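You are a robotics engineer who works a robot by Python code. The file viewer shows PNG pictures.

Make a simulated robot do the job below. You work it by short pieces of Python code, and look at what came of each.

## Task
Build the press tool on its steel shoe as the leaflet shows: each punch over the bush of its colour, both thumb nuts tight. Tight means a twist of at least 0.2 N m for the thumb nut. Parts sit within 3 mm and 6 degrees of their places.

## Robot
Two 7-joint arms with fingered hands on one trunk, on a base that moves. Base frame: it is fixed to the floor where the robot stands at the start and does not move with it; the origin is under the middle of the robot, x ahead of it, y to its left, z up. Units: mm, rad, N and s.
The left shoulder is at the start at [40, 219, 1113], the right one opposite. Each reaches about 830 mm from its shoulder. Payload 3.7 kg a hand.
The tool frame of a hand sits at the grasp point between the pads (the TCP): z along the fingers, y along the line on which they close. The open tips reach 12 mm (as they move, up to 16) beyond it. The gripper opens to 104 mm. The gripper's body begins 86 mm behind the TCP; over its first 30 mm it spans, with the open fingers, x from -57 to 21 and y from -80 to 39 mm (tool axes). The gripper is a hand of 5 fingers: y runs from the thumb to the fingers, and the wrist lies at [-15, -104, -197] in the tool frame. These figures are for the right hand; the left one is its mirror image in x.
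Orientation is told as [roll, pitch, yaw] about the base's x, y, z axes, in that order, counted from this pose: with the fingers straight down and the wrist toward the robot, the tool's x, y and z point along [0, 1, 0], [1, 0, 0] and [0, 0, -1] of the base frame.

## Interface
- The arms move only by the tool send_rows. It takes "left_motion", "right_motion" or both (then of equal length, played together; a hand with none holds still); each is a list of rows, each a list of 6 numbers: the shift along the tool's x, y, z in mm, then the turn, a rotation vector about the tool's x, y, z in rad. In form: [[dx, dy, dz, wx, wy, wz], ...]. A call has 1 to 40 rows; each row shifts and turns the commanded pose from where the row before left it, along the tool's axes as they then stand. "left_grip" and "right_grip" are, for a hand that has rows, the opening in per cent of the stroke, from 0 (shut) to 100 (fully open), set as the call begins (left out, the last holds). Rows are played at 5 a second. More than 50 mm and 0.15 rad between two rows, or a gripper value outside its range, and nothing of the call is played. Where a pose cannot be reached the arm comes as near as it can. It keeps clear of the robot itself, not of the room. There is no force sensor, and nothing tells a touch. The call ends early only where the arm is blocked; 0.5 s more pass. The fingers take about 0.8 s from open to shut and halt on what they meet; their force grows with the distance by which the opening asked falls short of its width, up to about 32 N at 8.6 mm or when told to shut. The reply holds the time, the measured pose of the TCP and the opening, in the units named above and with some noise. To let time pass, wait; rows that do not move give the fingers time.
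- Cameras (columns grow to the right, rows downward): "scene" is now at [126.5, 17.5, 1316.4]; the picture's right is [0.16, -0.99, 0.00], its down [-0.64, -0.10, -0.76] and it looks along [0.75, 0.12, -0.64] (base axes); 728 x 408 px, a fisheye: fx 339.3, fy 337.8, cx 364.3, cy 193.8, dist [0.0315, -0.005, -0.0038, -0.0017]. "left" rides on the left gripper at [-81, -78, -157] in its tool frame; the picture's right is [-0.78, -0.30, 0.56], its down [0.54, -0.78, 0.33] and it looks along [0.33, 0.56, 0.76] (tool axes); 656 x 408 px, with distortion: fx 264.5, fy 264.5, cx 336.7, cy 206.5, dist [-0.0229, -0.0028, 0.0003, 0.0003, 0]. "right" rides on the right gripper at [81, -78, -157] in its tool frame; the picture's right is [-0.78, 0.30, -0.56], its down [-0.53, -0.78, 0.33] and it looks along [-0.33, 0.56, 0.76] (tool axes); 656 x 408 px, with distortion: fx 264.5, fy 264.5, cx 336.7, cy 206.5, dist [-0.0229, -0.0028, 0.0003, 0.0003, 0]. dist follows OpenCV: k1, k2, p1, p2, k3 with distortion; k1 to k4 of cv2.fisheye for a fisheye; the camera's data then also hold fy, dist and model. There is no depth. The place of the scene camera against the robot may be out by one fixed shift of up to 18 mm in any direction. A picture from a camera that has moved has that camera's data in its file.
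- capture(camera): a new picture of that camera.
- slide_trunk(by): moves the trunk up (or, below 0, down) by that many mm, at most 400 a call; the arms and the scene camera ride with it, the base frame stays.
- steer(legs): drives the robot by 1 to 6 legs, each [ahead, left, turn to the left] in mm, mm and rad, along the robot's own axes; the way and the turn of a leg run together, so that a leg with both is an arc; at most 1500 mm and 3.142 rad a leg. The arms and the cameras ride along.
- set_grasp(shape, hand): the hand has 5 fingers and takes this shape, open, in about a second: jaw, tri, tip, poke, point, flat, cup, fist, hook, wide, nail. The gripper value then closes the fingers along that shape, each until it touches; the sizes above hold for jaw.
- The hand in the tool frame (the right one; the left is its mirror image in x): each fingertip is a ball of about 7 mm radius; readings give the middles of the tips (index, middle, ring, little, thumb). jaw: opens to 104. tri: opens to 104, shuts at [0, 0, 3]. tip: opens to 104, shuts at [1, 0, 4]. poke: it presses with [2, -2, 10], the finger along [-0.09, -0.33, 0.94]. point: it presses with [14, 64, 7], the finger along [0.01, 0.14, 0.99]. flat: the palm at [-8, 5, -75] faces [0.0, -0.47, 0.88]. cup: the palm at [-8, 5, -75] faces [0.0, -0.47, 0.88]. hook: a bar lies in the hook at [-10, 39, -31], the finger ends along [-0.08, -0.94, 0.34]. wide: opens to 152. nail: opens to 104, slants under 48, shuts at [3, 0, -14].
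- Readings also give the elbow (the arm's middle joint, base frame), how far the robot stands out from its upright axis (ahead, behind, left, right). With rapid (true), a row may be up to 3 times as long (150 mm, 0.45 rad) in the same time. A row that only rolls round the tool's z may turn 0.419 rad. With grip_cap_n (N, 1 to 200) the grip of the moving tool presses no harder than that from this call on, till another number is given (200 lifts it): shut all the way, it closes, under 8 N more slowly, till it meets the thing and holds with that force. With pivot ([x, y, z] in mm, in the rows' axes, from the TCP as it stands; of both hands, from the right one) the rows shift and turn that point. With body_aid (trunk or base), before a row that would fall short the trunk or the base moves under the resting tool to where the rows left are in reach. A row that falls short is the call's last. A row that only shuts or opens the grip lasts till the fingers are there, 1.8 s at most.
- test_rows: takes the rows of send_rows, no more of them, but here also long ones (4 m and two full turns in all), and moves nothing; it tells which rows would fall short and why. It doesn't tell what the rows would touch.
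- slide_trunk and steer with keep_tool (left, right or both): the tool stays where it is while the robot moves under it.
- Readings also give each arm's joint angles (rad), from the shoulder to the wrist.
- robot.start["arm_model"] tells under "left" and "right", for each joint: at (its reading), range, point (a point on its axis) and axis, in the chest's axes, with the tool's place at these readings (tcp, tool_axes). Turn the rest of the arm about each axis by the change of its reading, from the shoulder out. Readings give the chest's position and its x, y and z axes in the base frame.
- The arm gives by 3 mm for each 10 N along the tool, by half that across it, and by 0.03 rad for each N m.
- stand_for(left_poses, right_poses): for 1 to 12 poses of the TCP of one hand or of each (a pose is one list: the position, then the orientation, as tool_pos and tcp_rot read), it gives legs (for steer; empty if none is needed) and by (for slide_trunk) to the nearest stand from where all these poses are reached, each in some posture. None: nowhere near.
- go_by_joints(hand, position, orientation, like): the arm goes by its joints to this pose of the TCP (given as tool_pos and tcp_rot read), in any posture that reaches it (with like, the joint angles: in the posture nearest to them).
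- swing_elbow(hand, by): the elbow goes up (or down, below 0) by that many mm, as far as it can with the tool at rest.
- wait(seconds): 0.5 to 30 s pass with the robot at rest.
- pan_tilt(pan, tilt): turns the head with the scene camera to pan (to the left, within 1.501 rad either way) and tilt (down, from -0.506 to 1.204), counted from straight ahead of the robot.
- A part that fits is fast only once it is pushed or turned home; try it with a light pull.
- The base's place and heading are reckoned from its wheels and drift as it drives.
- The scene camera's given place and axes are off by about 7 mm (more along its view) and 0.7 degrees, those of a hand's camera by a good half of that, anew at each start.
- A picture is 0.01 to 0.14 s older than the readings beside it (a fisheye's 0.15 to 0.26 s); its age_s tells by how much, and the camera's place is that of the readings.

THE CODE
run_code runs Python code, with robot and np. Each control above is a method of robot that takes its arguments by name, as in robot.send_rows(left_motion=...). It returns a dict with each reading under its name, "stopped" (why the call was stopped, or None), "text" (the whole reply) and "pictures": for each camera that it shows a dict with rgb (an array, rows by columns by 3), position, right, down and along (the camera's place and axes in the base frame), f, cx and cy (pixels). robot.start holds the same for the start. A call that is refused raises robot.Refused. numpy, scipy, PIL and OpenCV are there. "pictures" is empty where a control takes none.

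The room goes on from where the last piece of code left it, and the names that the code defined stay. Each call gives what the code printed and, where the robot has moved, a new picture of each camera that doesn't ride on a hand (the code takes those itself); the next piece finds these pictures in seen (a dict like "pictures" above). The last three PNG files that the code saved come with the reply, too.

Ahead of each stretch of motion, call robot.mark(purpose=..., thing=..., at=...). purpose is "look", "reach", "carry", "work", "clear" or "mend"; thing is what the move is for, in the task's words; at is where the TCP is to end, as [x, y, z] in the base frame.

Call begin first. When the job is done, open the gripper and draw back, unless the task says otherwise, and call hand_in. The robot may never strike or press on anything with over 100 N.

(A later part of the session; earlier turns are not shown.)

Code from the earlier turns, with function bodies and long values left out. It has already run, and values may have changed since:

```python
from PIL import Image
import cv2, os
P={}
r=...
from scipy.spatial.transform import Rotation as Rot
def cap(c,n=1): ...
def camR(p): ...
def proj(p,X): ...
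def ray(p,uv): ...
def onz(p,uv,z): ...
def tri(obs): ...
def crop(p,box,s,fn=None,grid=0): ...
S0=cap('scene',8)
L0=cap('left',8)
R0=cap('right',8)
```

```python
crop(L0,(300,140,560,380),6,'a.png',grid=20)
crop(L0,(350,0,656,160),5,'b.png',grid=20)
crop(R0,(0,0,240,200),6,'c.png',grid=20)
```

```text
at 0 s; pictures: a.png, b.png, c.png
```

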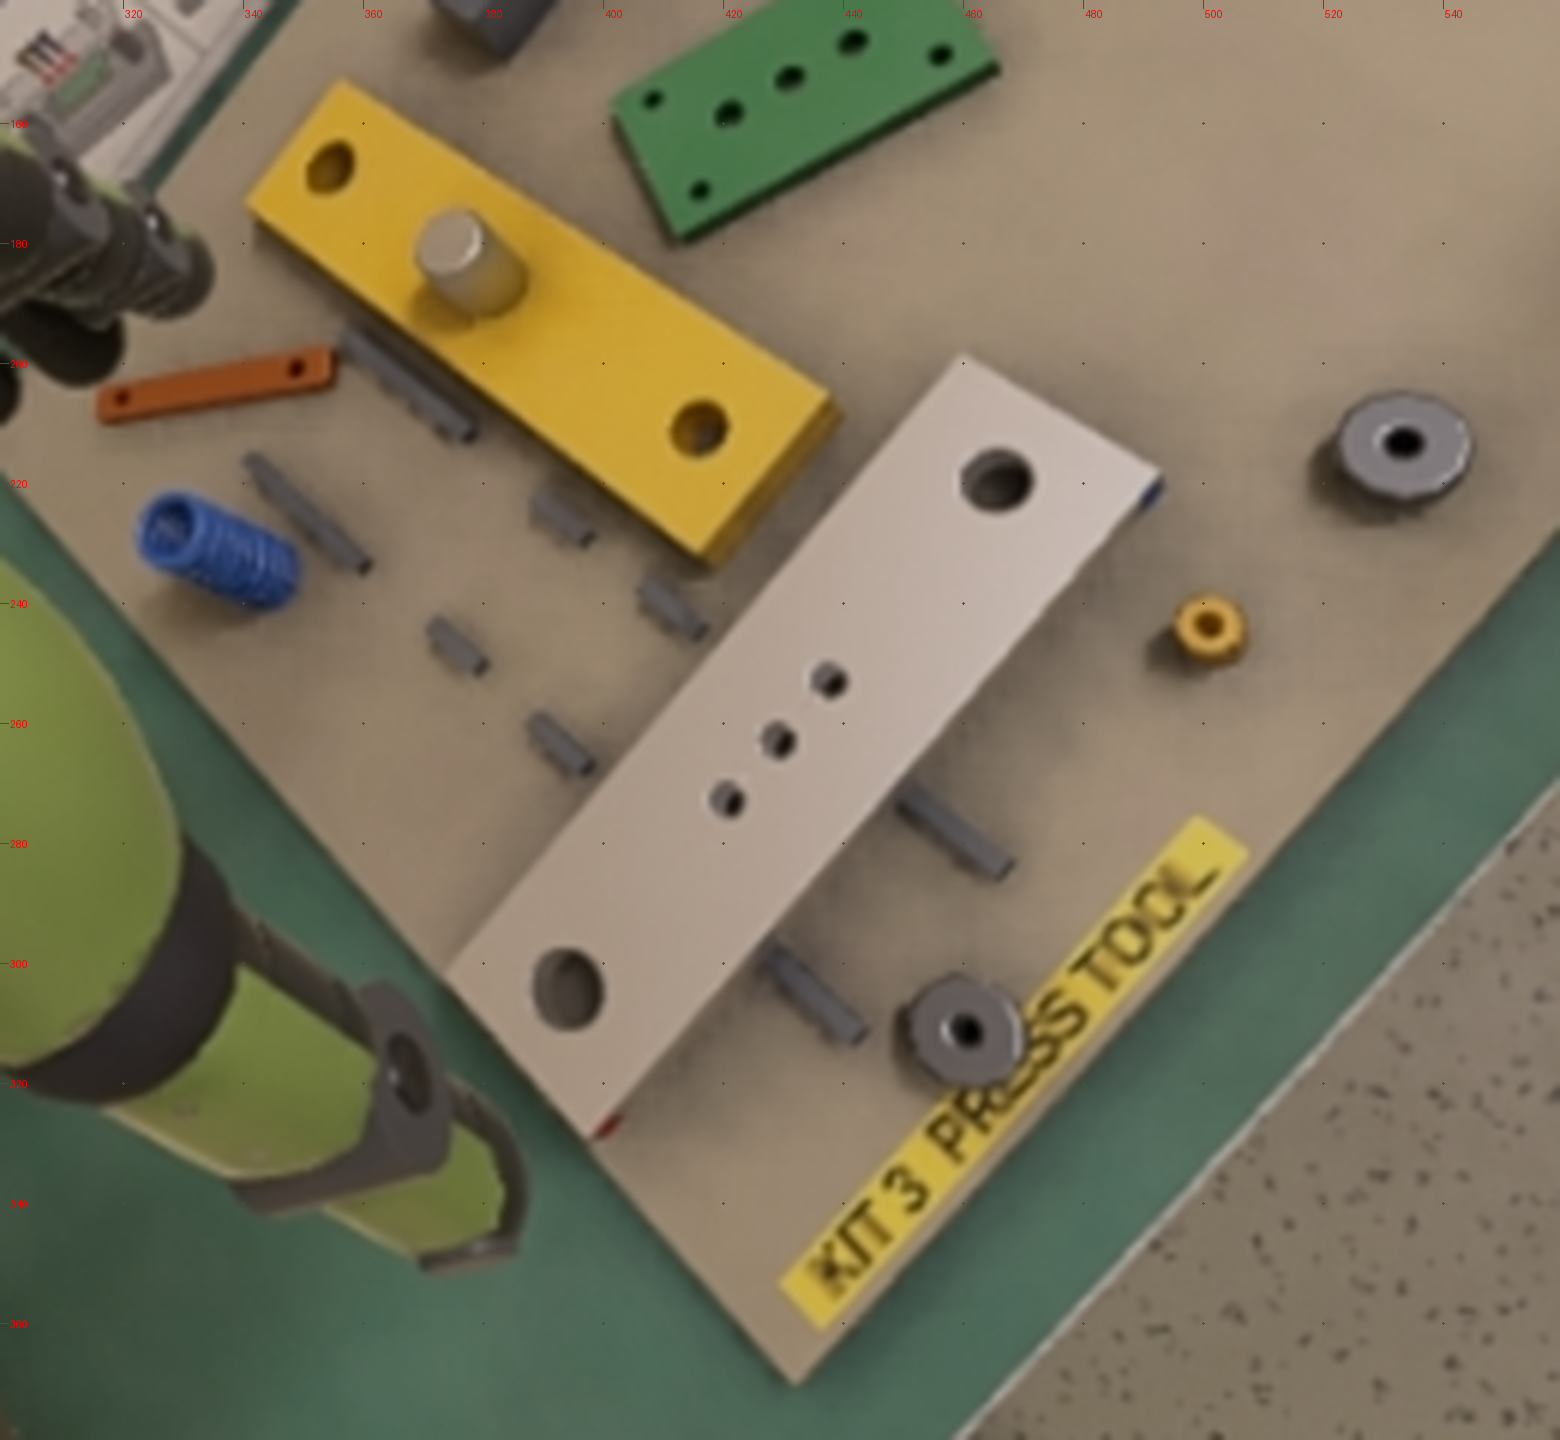

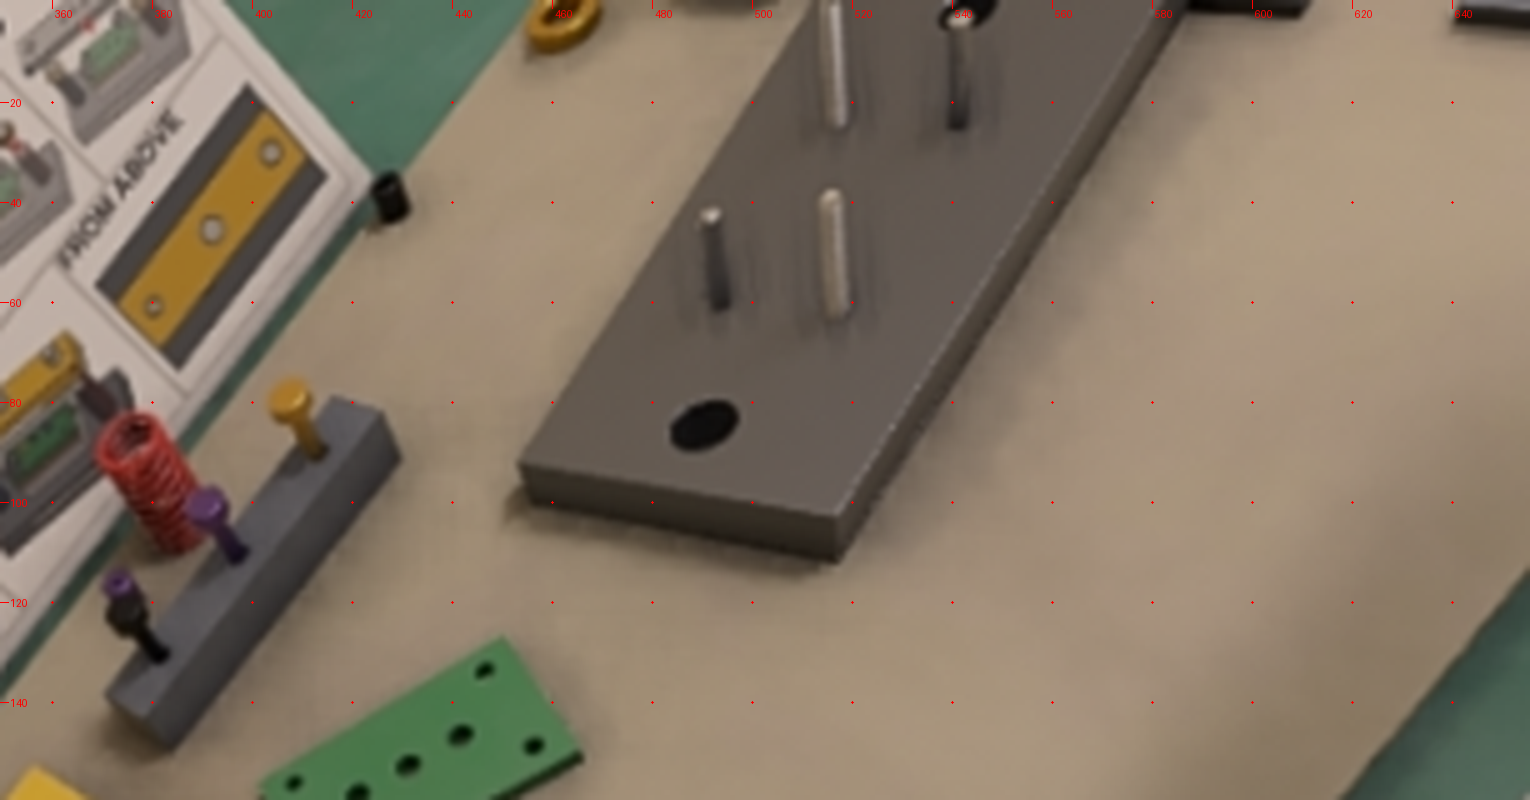

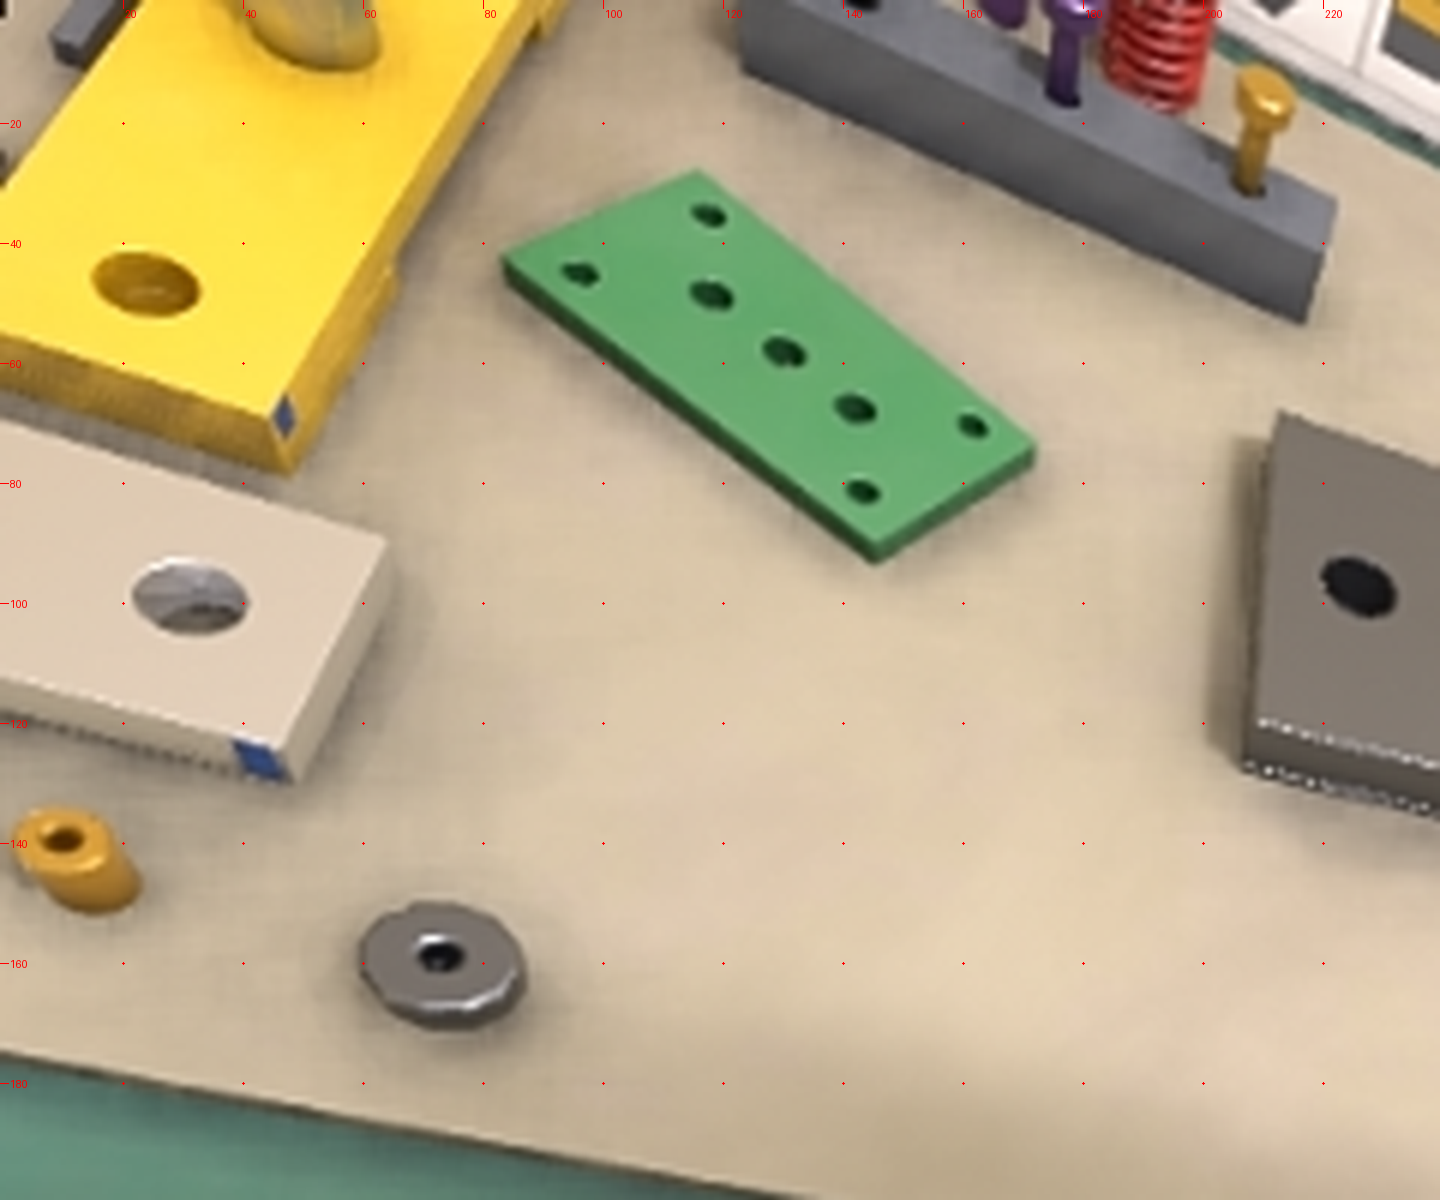

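```python
def cc(box,s): return lambda x,y:(box[0]+x/s-.5,box[1]+y/s-.5)
sa=cc((190,110),7); sb=cc((360,80),6); ra=cc((190,0),6); rb=cc((0,0),6); la=cc((300,140),6); lb=cc((350,0),5)
OB={
'shoeL':{'S':sb(185,530),'R':ra(219,587),'L':lb(704,426)},
'shoeR':{'S':sb(577,450),'R':ra(735,745)},
'shoe_bl':{'S':sb(70,468),'R':ra(138,411),'L':lb(518,463)},
'shoe_fl':{'S':sb(183,630),'R':ra(115,720),'L':lb(838,514)},
'shoe_fr':{'S':sb(703,518),'R':ra(806,893)},
'studFL_b':{'S':sb(326,538),'R':ra(384,692),'L':lb(837,314)},
'studFL_t':{'S':sb(333,423),'R':ra(437,585),'L':lb(831,196)},
'studBR_b':{'S':sb(456,445),'R':ra(610,662),'L':lb(837,124)},
'dowBL_b':{'R':ra(381,587),'L':lb(720,304)},
'dowBL_t':{'S':sb(285,391),'R':ra(424,504),'L':lb(711,214)},
'dowFR_b':{'R':ra(614,756),'L':lb(958,124)},
'dowFR_t':{'S':sb(514,411),'R':ra(668,685),'L':lb(956,20)},
'g1':{'S':sa(859,422),'R':rb(709,215),'L':la(653,99)},
'g2':{'S':sa(815,494),'R':rb(580,273),'L':la(700,190)},
'g3':{'S':sa(1082,457),'R':rb(973,426),'L':lb(485,670)},
'g4':{'S':sa(1049,528),'R':rb(863,491),'L':la(940,54)},
'gc':{'S':sa(951,475),'R':rb(785,352),'L':la(790,77)},
'ga':{'S':sa(891,465),'R':rb(712,295),'L':la(729,112)},
'gb':{'S':sa(1011,484),'R':rb(856,409),'L':la(853,41)},
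'Yn':{'S':sa(627,605),'R':rb(146,284),'L':la(699,428)},
'Yf':{'S':sa(616,296),'L':la(331,167)},
'Ysh':{'S':sa(607,355),'L':la(449,243)},
'Hblue':{'S':sa(750,754),'R':rb(190,596),'L':la(997,480)},
'Hred':{'S':sa(141,841),'L':la(568,989)},
'Hc':{'S':sa(441,798),'L':la(778,740)},
'nut1':{'S':sa(996,905),'R':rb(440,955),'L':la(1404,441)},
'nut2':{'S':sa(351,1034),'L':la(966,1030)},
'bushG':{'S':sa(768,918),'R':rb(63,838),'L':la(1210,625)},
'pG':{'S':sa(1156,130),'R':rb(1265,90),'L':lb(290,396)},
'pP':{'S':sa(1012,148),'L':lb(207,503)},
'pGb':{'S':sa(1156,210),'R':rb(1251,189),'L':lb(317,454)},
'pPb':{'S':sa(1015,232),'R':rb(1066,100),'L':lb(238,556)},
'pKb':{'S':sa(872,245),'L':lb(158,655)},
'bushK':{'S':sb(219,284),'R':ra(512,283),'L':lb(390,199)},
'ring1':{'S':sb(434,282),'R':ra(746,432)},
'ring2':{'S':sb(927,434),'R':ra(1096,911)},
'pil1':{'S':sb(627,80),'R':ra(1053,366)},
'pil2':{'S':sb(769,73),'R':ra(1203,460)},
'dieFL':{'S':sb(1029,685),'R':ra(992,1266)},
'dieFR':{'S':sb(1206,686),'R':ra(1157,1352)},
'dieC':{'S':sb(1100,653),'R':ra(1084,1263)},
'st1a':{'S':sa(311,338),'L':la(122,398)},
'st1b':{'S':sa(446,405),'L':la(296,368)},
'matFL':{'S':sa(22,1178),'L':la(795,1385)},
'sprB':{'S':sa(228,368),'L':la(172,527)},
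'sprR':{'S':sa(1027,66),'L':lb(133,443)},
'bushP':{'S':sa(924,185),'L':lb(119,582)},
}
from scipy.optimize import least_squares
def adj(p,d):
    q=dict(p); R=Rot.from_rotvec(d[3:6]).as_matrix()@camR(p)
    q['position']=p['position']+d[:3]; q['right'],q['down'],q['along']=R.T; return q
C0={'S':S0,'L':L0,'R':R0}
names=list(OB)
X0=np.array([tri([(C0[c],uv) for c,uv in OB[n].items()])[0] for n in names])
def res(v):
    cs={c:adj(C0[c],v[6*i:6*i+6]) for i,c in enumerate('SLR')}
    X=v[18:].reshape(-1,3); r=[]
    for n,x in zip(names,X):
        for c,uv in OB[n].items(): r+=list((proj(cs[c],x)[0]-uv)/0.4)
    r+=list(v[0:3]/10)+list(v[3:6]/0.008)+list(v[6:9]/2.5)+list(v[9:12]/0.005)+list(v[12:15]/2.5)+list(v[15:18]/0.005)
    return np.array(r)
s=least_squares(res,np.r_[np.zeros(18),X0.ravel()],loss='soft_l1')
print(np.round(s.x[:18].reshape(3,6)*[1,1,1,1000,1000,1000],1), s.cost)
C1={c:adj(C0[c],s.x[6*i:6*i+6]) for i,c in enumerate('SLR')}
W={}
for n,x,x0 in zip(names,s.x[18:].reshape(-1,3),X0):
    W[n]=x; print(n,x,x0,[np.round(proj(C1[c],x)[0]-uv,1) for c,uv in OB[n].items()])
```

```text
[[10.9 -7.7 -0.9  4.6 -3.4  2.6]
 [-0.4  0.7 -2.2  3.  -1.1  1.3]
 [-0.1 -0.3  2.3 -2.8  2.5 -3.6]] 12.826993262349223
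shoeL [729.1   51.57 894.06] [727.06  52.98 892.75] [array([-0.1, -0. ]), array([-0. ,  0.1]), array([-0. , -0.1])]
shoeR [809.51 -94.29 893.15] [836.81 -95.57 867.27] [array([0.2, 0.1]), array([-0.1, -0.1])]
shoe_bl [764.82  98.12 893.25] [762.91  99.68 891.55] [array([-0. , -0.4]), array([-0.1,  0.3]), array([-0.1, -0. ])]
shoe_fl [669.87  46.97 895.58] [668.57  48.15 893.21] [array([-0.4, -0.2]), array([0.2, 0.1]), array([0.1, 0.1])]
shoe_fr [ 779.53 -141.19  887.86] [ 804.42 -145.4   862.21] [array([-0.3, -0. ]), array([0.2, 0.1])]
studFL_b [736.76   1.18 891.37] [734.46   2.53 890.37] [array([-0.1, -0.1]), array([ 0.2, -0. ]), array([0.1, 0.2])]
studFL_t [734.43   2.33 941.37] [731.45   3.98 941.26] [array([0.2, 0. ]), array([-0.2,  0. ]), array([-0.1, -0.1])]
studBR_b [804.74 -46.21 892.24] [800.96 -44.58 892.84] [array([-0.1,  0.2]), array([-0. , -0.1]), array([-0. , -0.1])]
dowBL_b [768.24  20.09 893.48] [760.86  21.2  902.17] [array([ 0.1, -0.1]), array([0.1, 0.1])]
dowBL_t [766.28  19.73 932.71] [762.73  21.53 932.99] [array([0.4, 0.2]), array([-0.1, -0.3]), array([0. , 0.1])]
dowFR_b [770.96 -63.37 893.17] [762.62 -60.19 902.93] [array([ 0., -0.]), array([0., 0.])]
dowFR_t [772.02 -63.09 930.42] [768.35 -61.28 930.95] [array([0.1, 0.1]), array([-0.1, -0.1]), array([0., 0.])]
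g1 [713.79 221.79 880.8 ] [713.63 224.48 876.92] [array([-0. ,  0.1]), array([ 0. , -0.1]), array([0.1, 0. ])]
g2 [676.7  225.06 880.37] [676.91 228.05 875.56] [array([-0. , -0.1]), array([0., 0.]), array([0. , 0.1])]
g3 [707.43 147.96 880.24] [706.46 149.97 877.33] [array([ 0.2, -0.1]), array([-0.1,  0. ]), array([-0.1,  0.1])]
g4 [670.73 151.12 880.24] [670.12 153.1  876.69] [array([-0.2,  0.1]), array([ 0., -0.]), array([ 0.1, -0.1])]
gc [692.21 186.38 880.41] [691.95 188.73 876.46] [array([-0.1, -0.1]), array([0.1, 0. ]), array([0. , 0.1])]
ga [693.71 205.82 880.75] [693.63 208.41 876.6 ] [array([-0.1, -0. ]), array([ 0.1, -0.1]), array([0.1, 0.1])]
gb [690.39 166.89 880.33] [689.84 169.05 876.79] [array([-0., -0.]), array([ 0.1, -0. ]), array([0. , 0.1])]
Yn [605.91 258.83 890.22] [606.44 262.9  883.91] [array([-0.1,  0.1]), array([ 0. , -0.1]), array([0.1, 0. ])]
Yf [760.62 321.01 890.34] [763.87 325.68 881.93] [array([ 0.1, -0. ]), array([-0. ,  0.1])]
Ysh [684.46 290.27 919.95] [686.46 294.57 912.26] [array([-0.2,  0.1]), array([ 0. , -0.2])]
Hblue [552.33 203.59 891.37] [551.93 206.92 885.42] [array([0.2, 0.1]), array([-0.1,  0. ]), array([-0.1, -0. ])]
Hred [489.93 356.68 892.73] [489.88 364.81 879.98] [array([ 0., -0.]), array([-0.,  0.])]
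Hc [521.07 280.18 892.4 ] [520.67 285.11 882.5 ] [array([-0.,  0.]), array([ 0., -0.])]
nut1 [517.14 129.25 884.98] [516.16 131.58 879.5 ] [array([ 0.4, -0. ]), array([-0. , -0.1]), array([-0. ,  0.1])]
nut2 [446.54 275.22 885.15] [444.15 280.05 875.26] [array([-0.,  0.]), array([ 0., -0.])]
bushG [500.87 183.78 887.28] [499.96 186.85 880.81] [array([-0.,  0.]), array([-0.1,  0.1]), array([-0. , -0.2])]
pG [822.17 146.09 933.02] [819.16 147.58 932.37] [array([-0.2, -0.2]), array([-0. ,  0.2]), array([-0., -0.])]
pP [806.6  191.09 930.87] [803.08 192.71 929.29] [array([ 0.1, -0.1]), array([-0. ,  0.1])]
pGb [827.12 146.32 897.45] [823.69 148.01 897.35] [array([0.4, 0.3]), array([-0.2, -0.1]), array([-0.1, -0.2])]
pPb [809.15 191.99 896.67] [807.11 193.95 895.05] [array([ 0.3, -0.2]), array([-0.1,  0.1]), array([-0.1,  0.1])]
pKb [790.02 237.57 899.04] [789.24 239.79 894.85] [array([ 0.1, -0.1]), array([-0. ,  0.1])]
bushK [942.79  55.97 878.97] [936.63  57.61 880.62] [array([0.3, 0. ]), array([-0.2, -0. ]), array([-0.1, -0. ])]
ring1 [978.7  -40.05 871.07] [1014.59  -38.08  844.71] [array([-0.2, -0.1]), array([0.1, 0.1])]
ring2 [ 886.74 -256.94  872.9 ] [ 924.21 -270.38  842.19] [array([-0.,  0.]), array([0., 0.])]
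pil1 [ 948.8 -109.9  992.9] [ 989.26 -112.76  970.98] [array([-0.1, -0.1]), array([0.1, 0.1])]
pil2 [ 971.93 -174.84  994.76] [1022.41 -183.95  969.4 ] [array([-0., -0.]), array([0., 0.])]
dieFL [ 690.38 -251.42  893.25] [ 709.67 -262.    868.47] [array([ 0., -0.]), array([-0., -0.])]
dieFR [ 701.14 -324.63  893.4 ] [ 721.8  -340.04  868.07] [array([-0.1,  0. ]), array([0.1, 0. ])]
dieC [ 715.14 -285.86  892.45] [ 736.62 -298.89  866.99] [array([ 0., -0.]), array([-0., -0.])]
st1a [741.78 433.2  876.8 ] [751.24 444.38 861.42] [array([ 0.3, -0.1]), array([-0.1,  0.2])]
st1b [709.51 365.85 876.48] [715.19 373.21 864.18] [array([-0.1,  0. ]), array([ 0. , -0.1])]
matFL [394.61 350.92 870.42] [391.23 358.24 858.41] [array([-0.1,  0. ]), array([ 0.1, -0.1])]
sprB [647.61 401.4  931.27] [654.59 412.26 917.23] [array([-0.1,  0. ]), array([ 0., -0.])]
sprR [859.63 199.36 932.64] [855.   200.54 932.11] [array([-0.3,  0.4]), array([-0. , -0.4])]
bushP [847.07 235.7  889.67] [845.55 237.5  886.26] [array([ 0., -0.]), array([-0.,  0.])]
at 0 s; pictures: none, as the robot has not moved
```

```python
from PIL import ImageDraw
def ortho(p,xr,yr,z,s=1.5,grid=50,fn=None):
    # image up = +x, image left = +y
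    xs=np.arange(xr[1],xr[0],-1/s); ys=np.arange(yr[1],yr[0],-1/s)
    Y,X=np.meshgrid(ys,xs); uv=proj(p,np.c_[X.ravel(),Y.ravel(),np.full(X.size,z)]).reshape(X.shape+(2,)).astype(np.float32)
    im=Image.fromarray(cv2.remap(p['rgb'],uv[...,0],uv[...,1],cv2.INTER_CUBIC))
    d=ImageDraw.Draw(im)
    if grid:
      for x in range(int(np.ceil(xr[0]/grid)*grid),int(xr[1])+1,grid):
        d.text((2,(xr[1]-x)*s-5),str(x),fill=(255,0,0))
        for y in range(int(np.ceil(yr[0]/grid)*grid),int(yr[1])+1,grid):
            a,b=(yr[1]-y)*s,(xr[1]-x)*s; d.ellipse([a-1.5,b-1.5,a+1.5,b+1.5],fill=(255,0,0))
      for y in range(int(np.ceil(yr[0]/grid)*grid),int(yr[1])+1,grid): d.text(((yr[1]-y)*s-8,2),str(y),fill=(255,0,0))
    if fn: im.save(fn)
    return im
ortho(C1['S'],(250,1300),(-500,750),871,1.1,100,'a.png')
def d(a,b): v=W[b]-W[a]; return np.linalg.norm(v[:2]).round(1), np.degrees(np.arctan2(v[1],v[0])).round(1)
for a,b in [('shoeR','shoeL'),('Hblue','Hred'),('Yn','Yf'),('g3','g1'),('g4','g2'),('g2','g1'),('g4','g3'),('dieFR','dieFL'),('st1b','st1a'),('dowFR_b','studFL_b'),('studBR_b','dowBL_b'),('studFL_b','dowBL_b'),('dowFR_b','studBR_b'),('gb','ga'),('shoe_fr','shoe_fl'),('shoe_fl','shoe_bl')]: print(a,b,d(a,b))
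```

```text
shoeR shoeL (np.float64(166.6), np.float64(118.9))
Hblue Hred (np.float64(165.3), np.float64(112.2))
Yn Yf (np.float64(166.7), np.float64(21.9))
g3 g1 (np.float64(74.1), np.float64(85.1))
g4 g2 (np.float64(74.2), np.float64(85.4))
g2 g1 (np.float64(37.2), np.float64(-5.0))
g4 g3 (np.float64(36.8), np.float64(-4.9))
dieFR dieFL (np.float64(74.0), np.float64(98.4))
st1b st1a (np.float64(74.7), np.float64(64.4))
dowFR_b studFL_b (np.float64(73.0), np.float64(117.9))
studBR_b dowBL_b (np.float64(75.7), np.float64(118.8))
studFL_b dowBL_b (np.float64(36.7), np.float64(31.0))
dowFR_b studBR_b (np.float64(37.9), np.float64(26.9))
gb ga (np.float64(39.1), np.float64(85.1))
shoe_fr shoe_fl (np.float64(217.8), np.float64(120.2))
shoe_fl shoe_bl (np.float64(107.9), np.float64(28.3))
at 0 s; pictures: a.png
```

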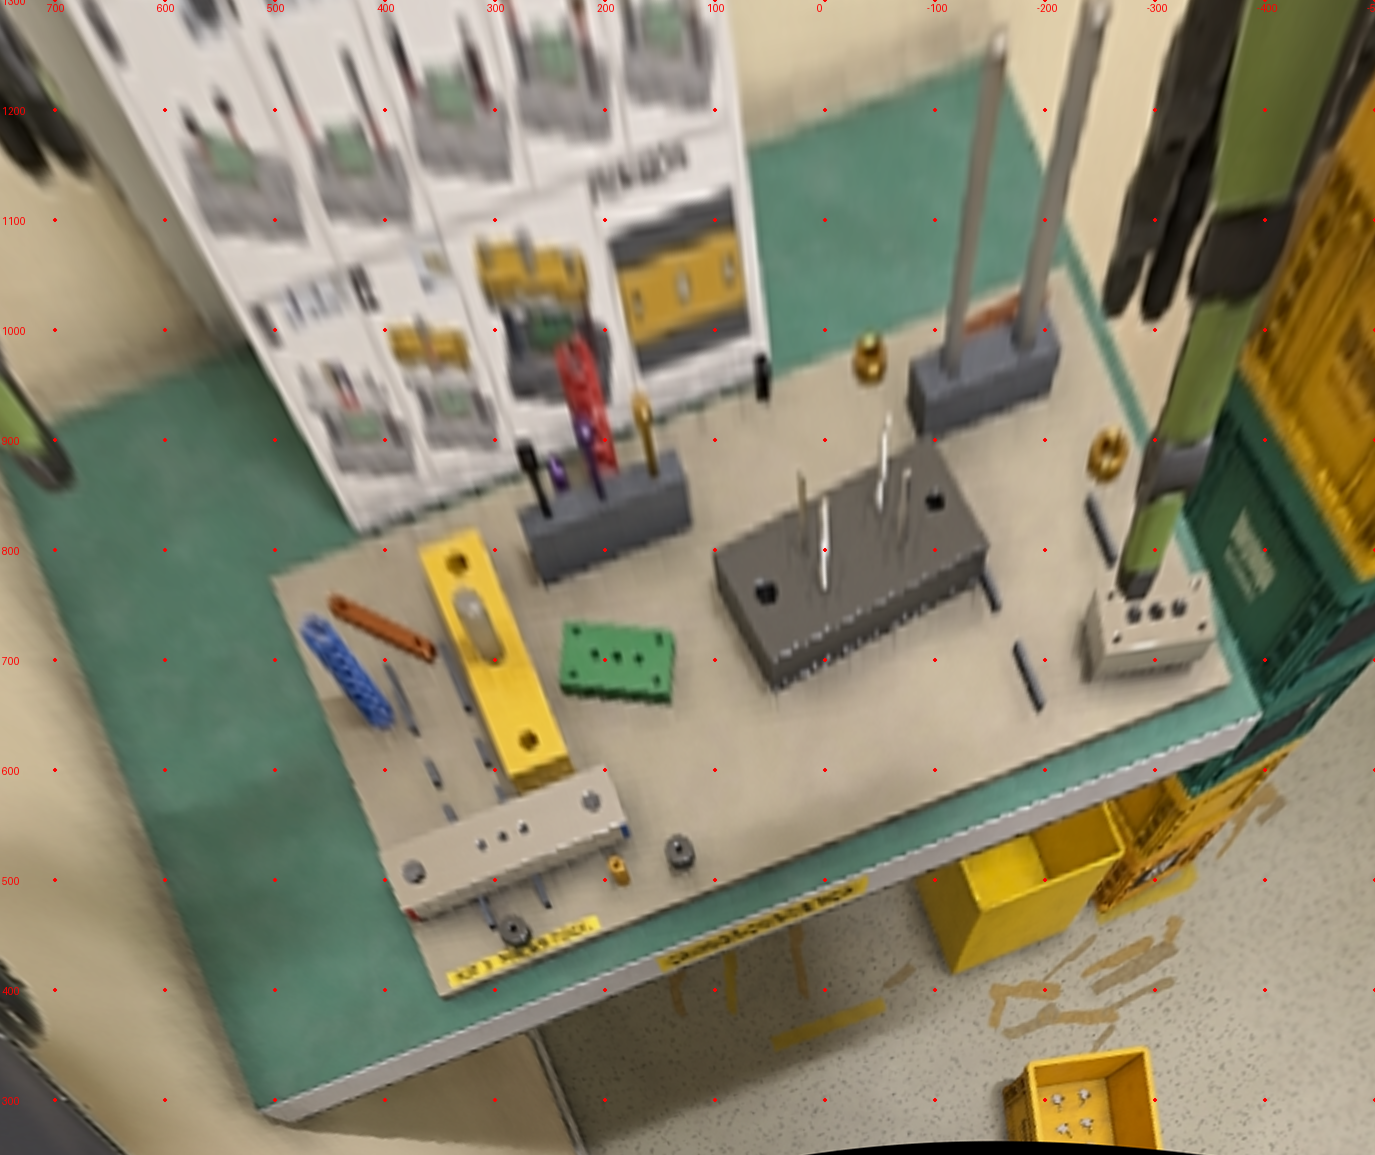

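```python
th=np.radians(22); nn=np.array([np.cos(th),np.sin(th)]); tt=np.array([-np.sin(th),np.cos(th)])
def nt(X): return np.array([X[:2]@nn,X[:2]@tt,X[2]])
# floor things
for name,uv,z in [('bin foot',(479,309),0),('bin foot r',(533,290),0),('crate stack foot',(551,286),0),('wall foot',(229,310),0),('wall foot2',(229,400),0),('tape',(366,337),0),('tape',(436,325),0)]:
    X=onz(C1['S'],uv,z); print(name,X,nt(X))
for a,b in [((523,360),(277,302)),((587,352),(341,326))]:
    X,e=tri([(C1['S'],a),(C1['R'],b)]); print('crate',X,nt(X),e)
for uv in [(277,302),(341,326),(330,398),(268,391)]:
    X=onz(C1['R'],uv,150); print('crate150',X,nt(X))
for uv in [(40,349),(90,350),(135,375),(150,405)]:
    print('base',onz(C1['R'],uv,250))
# leaflet
for a,b in [(((245+0),(144)),None)]: pass
ls=cc((235,18),8)
print('leaflet TL',tri([(C1['S'],ls(48,155)),(C1['L'],(200.5,94.5))]))
X,_=tri([(C1['S'],ls(48,155)),(C1['L'],(200.5,94.5))]); print(nt(X))
X,_=tri([(C1['S'],ls(1322,862)),(C1['R'],ra(553,279))]); print('leaflet BR',nt(X),_)
for n in W: print(n,nt(W[n]))
ps=[robot.capture(camera='right')['pictures']['right'] for i in range(10)]
print(np.std([p['position'] for p in ps],0), np.std([p['along'] for p in ps],0)*1000)
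Lp=[list(W[k]+[0,0,5])+[0,0,th] for k in ['bushG','bushP','nut2','st1a','shoeL','shoeR','sprR']]
Rp=[list(W[k]+[0,0,5])+[0,0,th] for k in ['dieC','bushK','ring1','ring2','pil2','shoeL','shoeR']]
print(robot.stand_for(left_poses=Lp,right_poses=Rp))
```

```text
bin foot [ 966.64 -374.6     0.  ] [ 755.93 -709.44    0.  ]
bin foot r [1094.17 -661.      0.  ] [  766.89 -1022.75     0.  ]
crate stack foot [1124.59 -767.09    0.  ] [  755.34 -1132.51     0.  ]
wall foot [772.71 744.17   0.  ] [995.22 400.52   0.  ]
wall foot2 [373.41 584.05   0.  ] [565.01 401.64   0.  ]
tape [769.2  110.56   0.  ] [ 754.61 -185.64    0.  ]
tape [ 865.77 -178.83    0.  ] [ 735.74 -490.13    0.  ]
crate [ 580.91 -399.46  323.53] [ 388.97 -587.98  323.53] [array([-6.3, -1.2]), array([4.4, 3.9])]
crate [ 614.39 -682.9   301.05] [ 313.83 -863.33  301.05] [array([-0.1,  0. ]), array([0., 0.])]
crate150 [ 620.6  -439.51  150.  ] [ 410.77 -639.99  150.  ]
crate150 [ 647.98 -781.91  150.  ] [ 307.89 -967.72  150.  ]
crate150 [ 364.47 -827.56  150.  ] [  27.93 -903.83  150.  ]
crate150 [ 318.43 -546.56  150.  ] [  90.5  -626.05  150.  ]
base [243.13 133.08 250.  ]
base [276.86  34.56 250.  ]
base [256.85 -99.73 250.  ]
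base [ 202.96 -176.71  250.  ]
leaflet TL (array([ 980.2 ,  490.33, 1116.61]), [array([-0.1,  0.1]), array([-0. , -0.2])])
[1092.51   87.44 1116.61]
leaflet BR [ 926.25 -321.23  865.76] [array([-0.2, -0.2]), array([0.1, 0.3])]
shoeL [ 695.32 -225.31  894.06]
shoeR [ 715.24 -390.67  893.15]
shoe_bl [ 745.88 -195.53  893.25]
shoe_fl [ 638.69 -207.38  895.58]
shoe_fr [ 669.88 -422.93  887.86]
studFL_b [ 683.56 -274.9   891.37]
studFL_t [ 681.83 -272.96  941.37]
studBR_b [ 728.83 -344.31  892.24]
dowBL_b [ 719.82 -269.16  893.48]
dowBL_t [ 717.88 -268.76  932.71]
dowFR_b [ 691.08 -347.56  893.17]
dowFR_t [ 692.17 -347.7   930.42]
g1 [744.9  -61.75 880.8 ]
g2 [711.74 -44.83 880.37]
g3 [ 711.34 -127.83  880.24]
g4 [ 678.5  -111.15  880.24]
gc [711.63 -86.49 880.41]
ga [720.3  -69.03 880.75]
gb [ 702.63 -103.89  880.33]
Yn [658.75  13.01 890.22]
Yf [825.49  12.7  890.34]
Ysh [743.36  12.73 919.95]
Hblue [588.38 -18.14 891.37]
Hred [587.87 147.17 892.73]
Hc [588.09  64.58 892.4 ]
nut1 [527.9  -73.88 884.98]
nut2 [517.12  87.9  885.15]
bushG [533.24 -17.23 887.28]
pG [ 817.03 -172.54  933.02]
pP [ 819.45 -124.98  930.87]
pGb [ 821.7  -174.18  897.45]
pPb [ 822.16 -125.1   896.67]
pKb [821.49 -75.67 899.04]
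bushK [ 895.11 -301.28  878.97]
ring1 [ 892.44 -403.76  871.07]
ring2 [ 725.92 -570.41  872.9 ]
pil1 [ 838.54 -457.33  992.9 ]
pil2 [ 835.66 -526.2   994.76]
dieFL [ 545.93 -491.73  893.25]
dieFR [ 528.48 -563.64  893.4 ]
dieC [ 555.98 -532.94  892.45]
st1a [850.05 123.77 876.8 ]
st1b [794.9   73.42 876.48]
matFL [497.33 177.54 870.42]
sprB [750.83 129.58 931.27]
sprR [ 871.72 -137.18  932.64]
bushP [873.69 -98.78 889.67]
[0. 0. 0.] [0. 0. 0.]
{'stopped': None, 'text': 'legs: None\nby: None', 'legs': None, 'by': None, 'pictures': {}}
at 0 s; pictures: scene
```

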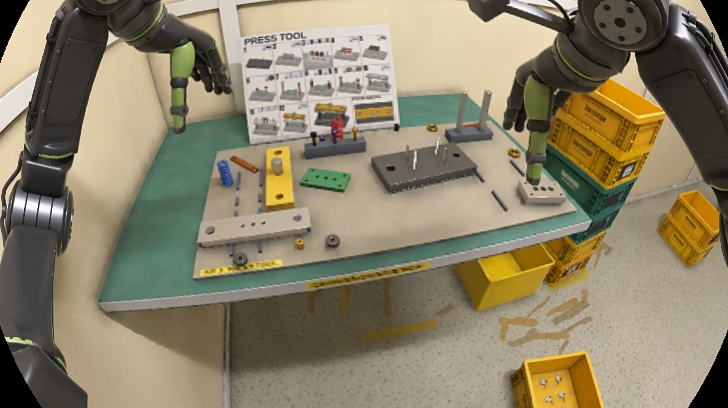

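```python
R00=np.array([[0,1,0],[1,0,0],[0,0,-1.]]).T
def rpy2R(r): return Rot.from_euler('xyz',r).as_matrix()@R00
def R2rpy(R): return Rot.from_matrix(R@R00.T).as_euler('xyz')
AM=robot.start['arm_model']
def fk(h,q,full=False):
    m=AM[h]; R=np.eye(3); t=np.zeros(3); pts=[]; axs=[]
    for i in range(7):
        p=np.array(m['point'][i]); a=np.array(m['axis'][i]); a=a/np.linalg.norm(a)
        pts.append(R@p+t); axs.append(R@a)
        Ri=Rot.from_rotvec(a*(q[i]-m['at'][i])).as_matrix()
        t=R@(p-Ri@p)+t; R=R@Ri
    P=R@np.array(m['tcp'])+t; Rt=R@np.array(m['tool_axes']).T
    return (P,Rt,np.array(pts),np.array(axs)) if full else (P,Rt)
def ik(h,P,R,q0,it=60,marg=0.03):
    rg=np.array(AM[h]['range']); q=np.array(q0,float)
    lo=rg[:,0]+marg; hi=rg[:,1]-marg
    for k in range(it):
        p,Rt,pts,axs=fk(h,q,True)
        e=np.r_[P-p,Rot.from_matrix(R@Rt.T).as_rotvec()*200]
        if np.linalg.norm(e)<0.2: break
        J=np.r_[np.cross(axs,p-pts).T,axs.T*200]
        free=np.ones(7)
        for _ in range(3):
            Jf=J*free; dq=Jf.T@np.linalg.solve(Jf@Jf.T+100*np.eye(6),e)
            bad=((q<=lo+1e-6)&(dq<0))|((q>=hi-1e-6)&(dq>0))
            if not bad.any(): break
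            free[bad]=0
        dq*=min(1,0.3/max(1e-9,np.abs(dq).max())); q=np.clip(q+dq,lo,hi)
    return q,np.linalg.norm(e)
def reach(h,P,R,tries=6):
    rg=np.array(AM[h]['range']); rs=np.random.RandomState(0); best=None
    for k in range(tries):
        q0=np.array(AM[h]['at']) if k==0 else np.clip(np.array(AM[h]['at'])+rs.randn(7)*0.7,rg[:,0],rg[:,1])
        q,e=ik(h,P,R,q0)
        if best is None or e<best[1]: best=(q,e)
        if e<0.5: break
    return best
for dz in [-235,-335]:
  print('dz',dz)
  for x in [250,350,450,550,620,680]:
    row=[]
    for y in [-350,-200,-80,50]:
        ok=[a for a in range(-150,181,30) if reach('right',np.array([x,y,dz]),rpy2R([0,0,np.radians(a)]),3)[1]<0.5]
        row.append(f"{ok[0] if ok else None}..{ok[-1] if ok else None}({len(ok)})")
    print(x,row)
print(robot.stand_for(right_poses=[list(W[k]+[0,0,5])+[0,0,th] for k in ['dieC','shoeL','shoeR']])['text'])
print(robot.stand_for(right_poses=[list(W[k]+[0,0,5])+[0,0,th] for k in ['ring1']])['text'])
print(robot.stand_for(right_poses=Rp)['text'])
print(robot.stand_for(left_poses=Lp)['text'])
```

```text
dz -235
250 ['-150..180(7)', '-150..180(5)', '-150..180(4)', '-150..180(9)']
350 ['-150..180(11)', '-150..180(8)', '-150..180(11)', '-150..180(10)']
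450 ['-120..180(11)', '-150..180(12)', '-150..180(11)', '-150..180(11)']
550 ['-150..90(9)', '-150..120(10)', '-120..120(9)', '-60..120(7)']
620 ['-90..60(6)', '-90..90(7)', '-60..90(6)', '-30..60(4)']
680 ['-60..30(4)', '-60..60(5)', '-30..60(4)', '0..30(2)']
dz -335
250 ['-150..180(8)', '-150..180(5)', '-150..180(6)', '-150..180(9)']
350 ['-150..180(11)', '-150..180(10)', '-150..180(10)', '-150..180(10)']
450 ['-120..180(11)', '-150..180(11)', '-150..180(11)', '-90..180(10)']
550 ['-120..90(8)', '-120..120(9)', '-90..120(8)', '-60..90(6)']
620 ['-90..60(6)', '-90..60(6)', '-60..60(5)', '-30..60(4)']
680 ['-60..30(4)', '-60..30(4)', '-30..30(3)', '0..30(2)']
legs: [[225.0, 0.0, 0.0]]
by: 0.0
legs: [[375.0, 75.0, 0.0]]
by: 0.0
legs: [[375.0, 75.0, 0.0]]
by: 0.0
legs: [[375.0, -150.0, 0.0]]
by: -300.0
at 0 s; pictures: scene
```

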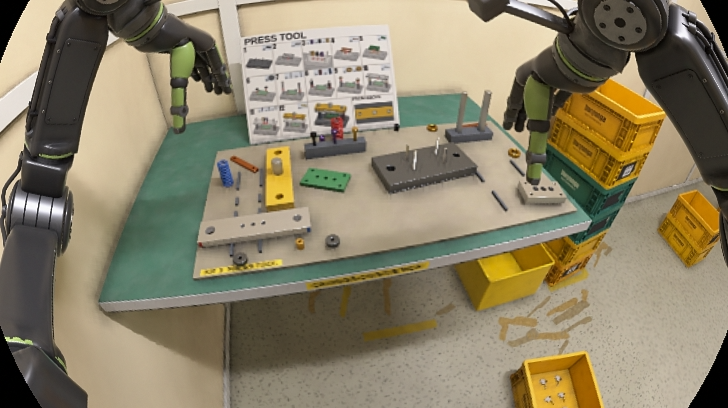

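```python
a=crop(S0,(490,330,620,408),6,None,grid=20); b=crop(R0,(240,280,360,408),6,None,grid=20)
im=Image.new('RGB',(a.width+b.width,max(a.height,b.height))); im.paste(a,(0,0)); im.paste(b,(a.width,0)); im.save('a.png')
a=crop(L0,(540,300,656,408),6,None,grid=20); b=crop(R0,(0,320,170,408),5,None,grid=20)
im=Image.new('RGB',(a.width+b.width,max(a.height,b.height))); im.paste(a,(0,0)); im.paste(b,(a.width,0)); im.save('b.png')
```

```text
at 0 s; pictures: a.png, b.png
```

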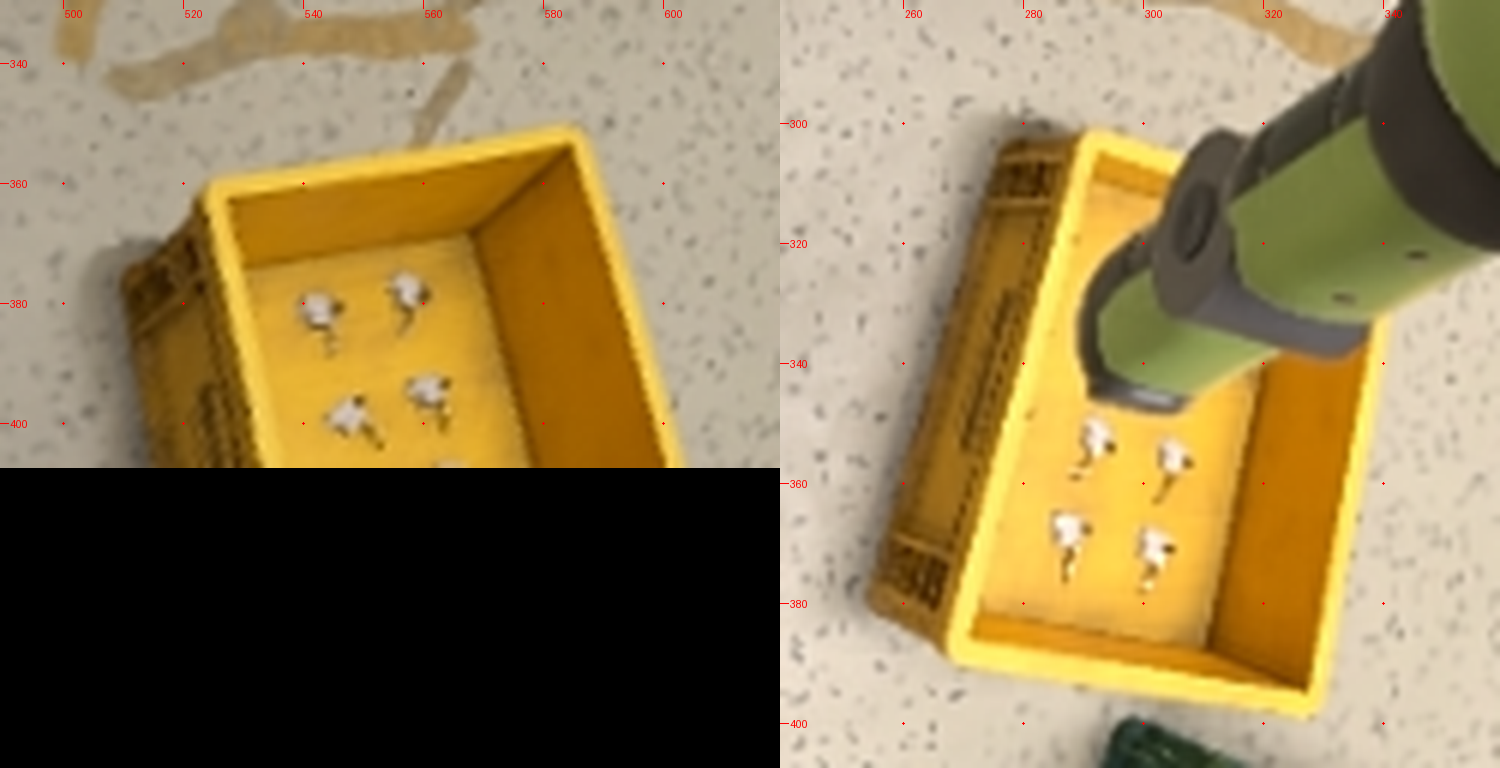

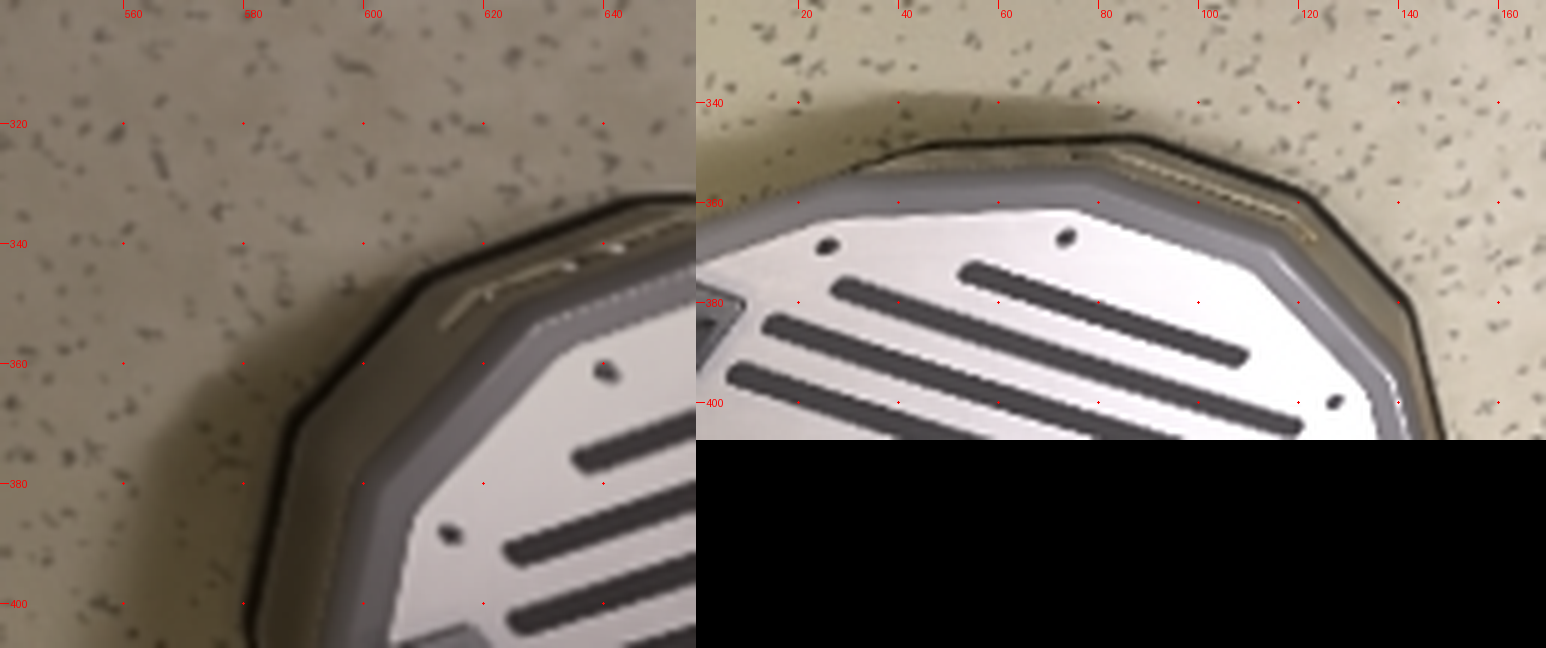

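```python
for p,uv in [(C1['S'],(510,375)),(C1['R'],(276,304)),(C1['R'],(254,380))]: print(nt(onz(p,uv,0)))
print(nt(tri([(C1['S'],(524,360)),(C1['R'],(290,301))])[0]))
for z in [80,150]:
  print(z,[onz(C1['R'],uv,z)[:2].round() for uv in [(46,348),(88,346),(122,358),(143,380),(149,407)]],[onz(C1['L'],uv,z)[:2].round() for uv in [(644,332),(609,345),(587,371),(580,405)]])
robot.mark(purpose='look',thing='bench edge and kit',at=[476,-121,1119])
r=robot.pan_tilt(pan=0.0,tilt=1.0)
print(r['text'])
```

```text
[ 416.53 -705.16    0.  ]
[ 409.36 -695.8     0.  ]
[ 103.93 -619.12    0.  ]
[ 412.76 -689.17  179.47]
80 [array([225., 151.]), array([265.,  59.]), array([265., -46.]), array([ 228., -139.]), array([ 165., -199.])] [array([265., -48.]), array([265.,  51.]), array([222., 147.]), array([148., 220.])]
150 [array([235., 140.]), array([273.,  53.]), array([273., -46.]), array([ 238., -134.]), array([ 179., -190.])] [array([274., -33.]), array([273.,  60.]), array([232., 151.]), array([163., 219.])]
clock: 1.2
left_tool_pos: [488.7, 289.9, 1139.9]
left_tcp_rot: [-0.002, -0.001, 0.001]
left_grip_width: 103.4
left_shape: jaw
left_fingertips: [[-6.1, 58.4, 3.5], [10.9, 59.5, 3.5], [27.9, 59.5, 0.1], [43.5, 57.5, -19.9], [0.1, -58.7, 1.2]]
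left_joint angles: [1.464, 0.813, -0.578, 1.77, 1.121, -2.012, 0.604]
left_elbow: [268.8, 443.4, 1105.7]
right_tool_pos: [476.0, -120.4, 1118.9]
right_tcp_rot: [0.002, 0.003, 0.002]
right_grip_width: 103.7
right_shape: jaw
right_fingertips: [[6.0, 58.0, 2.8], [-10.7, 59.0, 3.8], [-27.4, 58.8, 0.7], [-42.5, 56.9, -18.3], [0.6, -58.7, 1.4]]
right_joint angles: [1.712, 0.579, -1.033, 1.864, 1.222, -1.904, 1.11]
right_elbow: [309.7, -380.5, 1164.9]
trunk travel left (down, up): [-350.0, 121.0]
robot x, y, heading: [0.8, -0.3, 0.002]
stands out: [564.0, 373.0, 522.0, 452.0]
chest position: [3.1, 0.6, 1111.7]
chest axes: [[1.0, 0.0, -0.0021], [0.0, 1.0, -0.0006], [0.0021, 0.0006, 1.0]]
head pan, tilt: [0.0, 1.0]
at 1 s; pictures: scene
```

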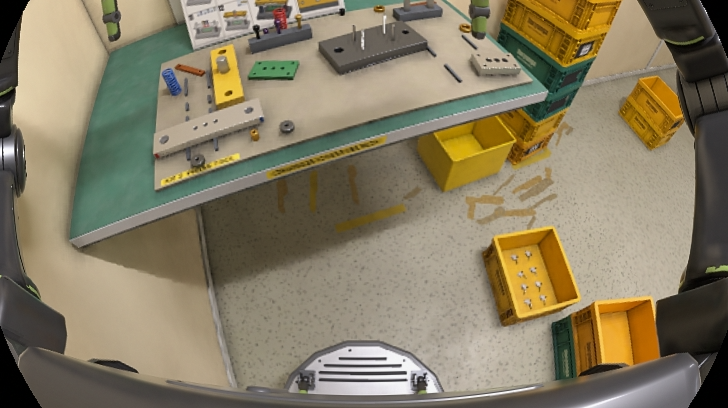

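```python
S1=cap('scene',4)
for uv in [(553,322),(556,380),(503,322),(483,258)]: print(nt(onz(S1,uv,0)),nt(onz(S1,uv,180)))
n0,t0=235,-240
items={'die':('right',556,-533,890),'bushK':('right',895,-301,885),'st2':('right',871,-514,885),'ring1':('right',892,-404,885),'ring2':('right',726,-571,885),'pil2':('right',836,-526,985),'pil2up':('right',836,-526,1030),'shoeR':('right',705,-308,920),'shoeRup':('right',695,-225,1060),
'bushG':('left',533,-17,885),'bushP':('left',874,-99,885),'st1':('left',823,98,885),'nut1':('left',528,-74,885),'nut2':('left',517,88,885),'sprB':('left',751,129,920),'sprR':('left',872,-138,920),'hold':('left',588,64,890),'top':('left',743,12,900),'shoeL':('left',705,-308,920),'shoeLfar':('left',715,-390,1030)}
for k,(h,n,t,z) in items.items():
    P=np.array([n-n0-3,t-t0,z-1112.])
    ok=[a for a in range(-120,121,15) if reach(h,P,rpy2R([0,0,np.radians(a)]),2)[1]<0.5]
    print(k,P,ok)
```

```text
[  -8.05 -829.45    0.  ] [   6.92 -718.98  180.  ]
[-221.78 -716.77    0.  ] [-176.93 -622.05  180.  ]
[ 100.01 -628.21    0.  ] [  99.87 -545.87  180.  ]
[ 376.19 -689.54    0.  ] [ 337.45 -598.63  180.  ]
die [ 318. -293. -222.] [-90, -75, 30, 45, 60, 75, 90, 105, 120]
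bushK [ 657.  -61. -227.] [-60, -45, -30, -15, 0, 15, 30, 45, 60, 75]
st2 [ 633. -274. -227.] [-105, -90, -75, -60, -45, -30, -15, 0, 15, 30, 45, 60, 75]
ring1 [ 654. -164. -227.] [-75, -60, -45, -30, -15, 0, 15, 30, 45, 60, 75]
ring2 [ 488. -331. -227.] [-120, -105, -90, -75, -60, -45, -30, -15, 0, 15, 30, 45, 60, 75, 90, 105, 120]
pil2 [ 598. -286. -127.] [-120, -105, -90, -75, -60, -45, -30, -15, 0, 15, 30, 45, 60, 75, 90]
pil2up [ 598. -286.  -82.] [-105, -90, -75, -60, -45, -30, -15, 0, 15, 30, 45, 60, 75, 90]
shoeR [ 467.  -68. -192.] [-120, -105, -90, -75, -60, -45, -30, -15, 0, 15, 30, 45, 60, 75, 90, 105, 120]
shoeRup [457.  15. -52.] [-105, -90, -75, -60, -45, -30, -15, 0, 15, 30, 45, 60, 75, 90, 105, 120]
bushG [ 295.  223. -227.] [-120, -105, -90, -75, -60]
bushP [ 636.  141. -227.] [-75, -60, -45, -30, -15, 0, 15, 30, 45, 60, 75, 90]
st1 [ 585.  338. -227.] [-90, -75, -60, -45, -30, -15, 0, 15, 30, 45, 60, 75, 90, 105, 120]
nut1 [ 290.  166. -227.] [-120, -105, -90, -75]
nut2 [ 279.  328. -227.] [-120, -105, -90, -75, -60, -45, -30]
sprB [ 513.  369. -192.] [-120, -105, -90, -75, -60, -45, -30, -15, 0, 15, 30, 45, 60, 75, 90, 105, 120]
sprR [ 634.  102. -192.] [-90, -75, -60, -45, -30, -15, 0, 15, 30, 45, 60, 75]
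hold [ 350.  304. -222.] [-120, -105, -90, -75, -60, -45, -30, -15, 60, 75, 90]
top [ 505.  252. -212.] [-120, -105, -90, -75, -60, -45, -30, -15, 0, 15, 30, 45, 60, 75, 90, 105, 120]
shoeL [ 467.  -68. -192.] [-120, -105, -90, -75, -60, -45, -30, -15, 0, 15, 30, 45, 60, 75, 90]
shoeLfar [ 477. -150.  -82.] [-120, -105, -90, -75, -60, -45, -30, -15, 0, 15, 30]
at 1 s; pictures: none, as the robot has not moved
```

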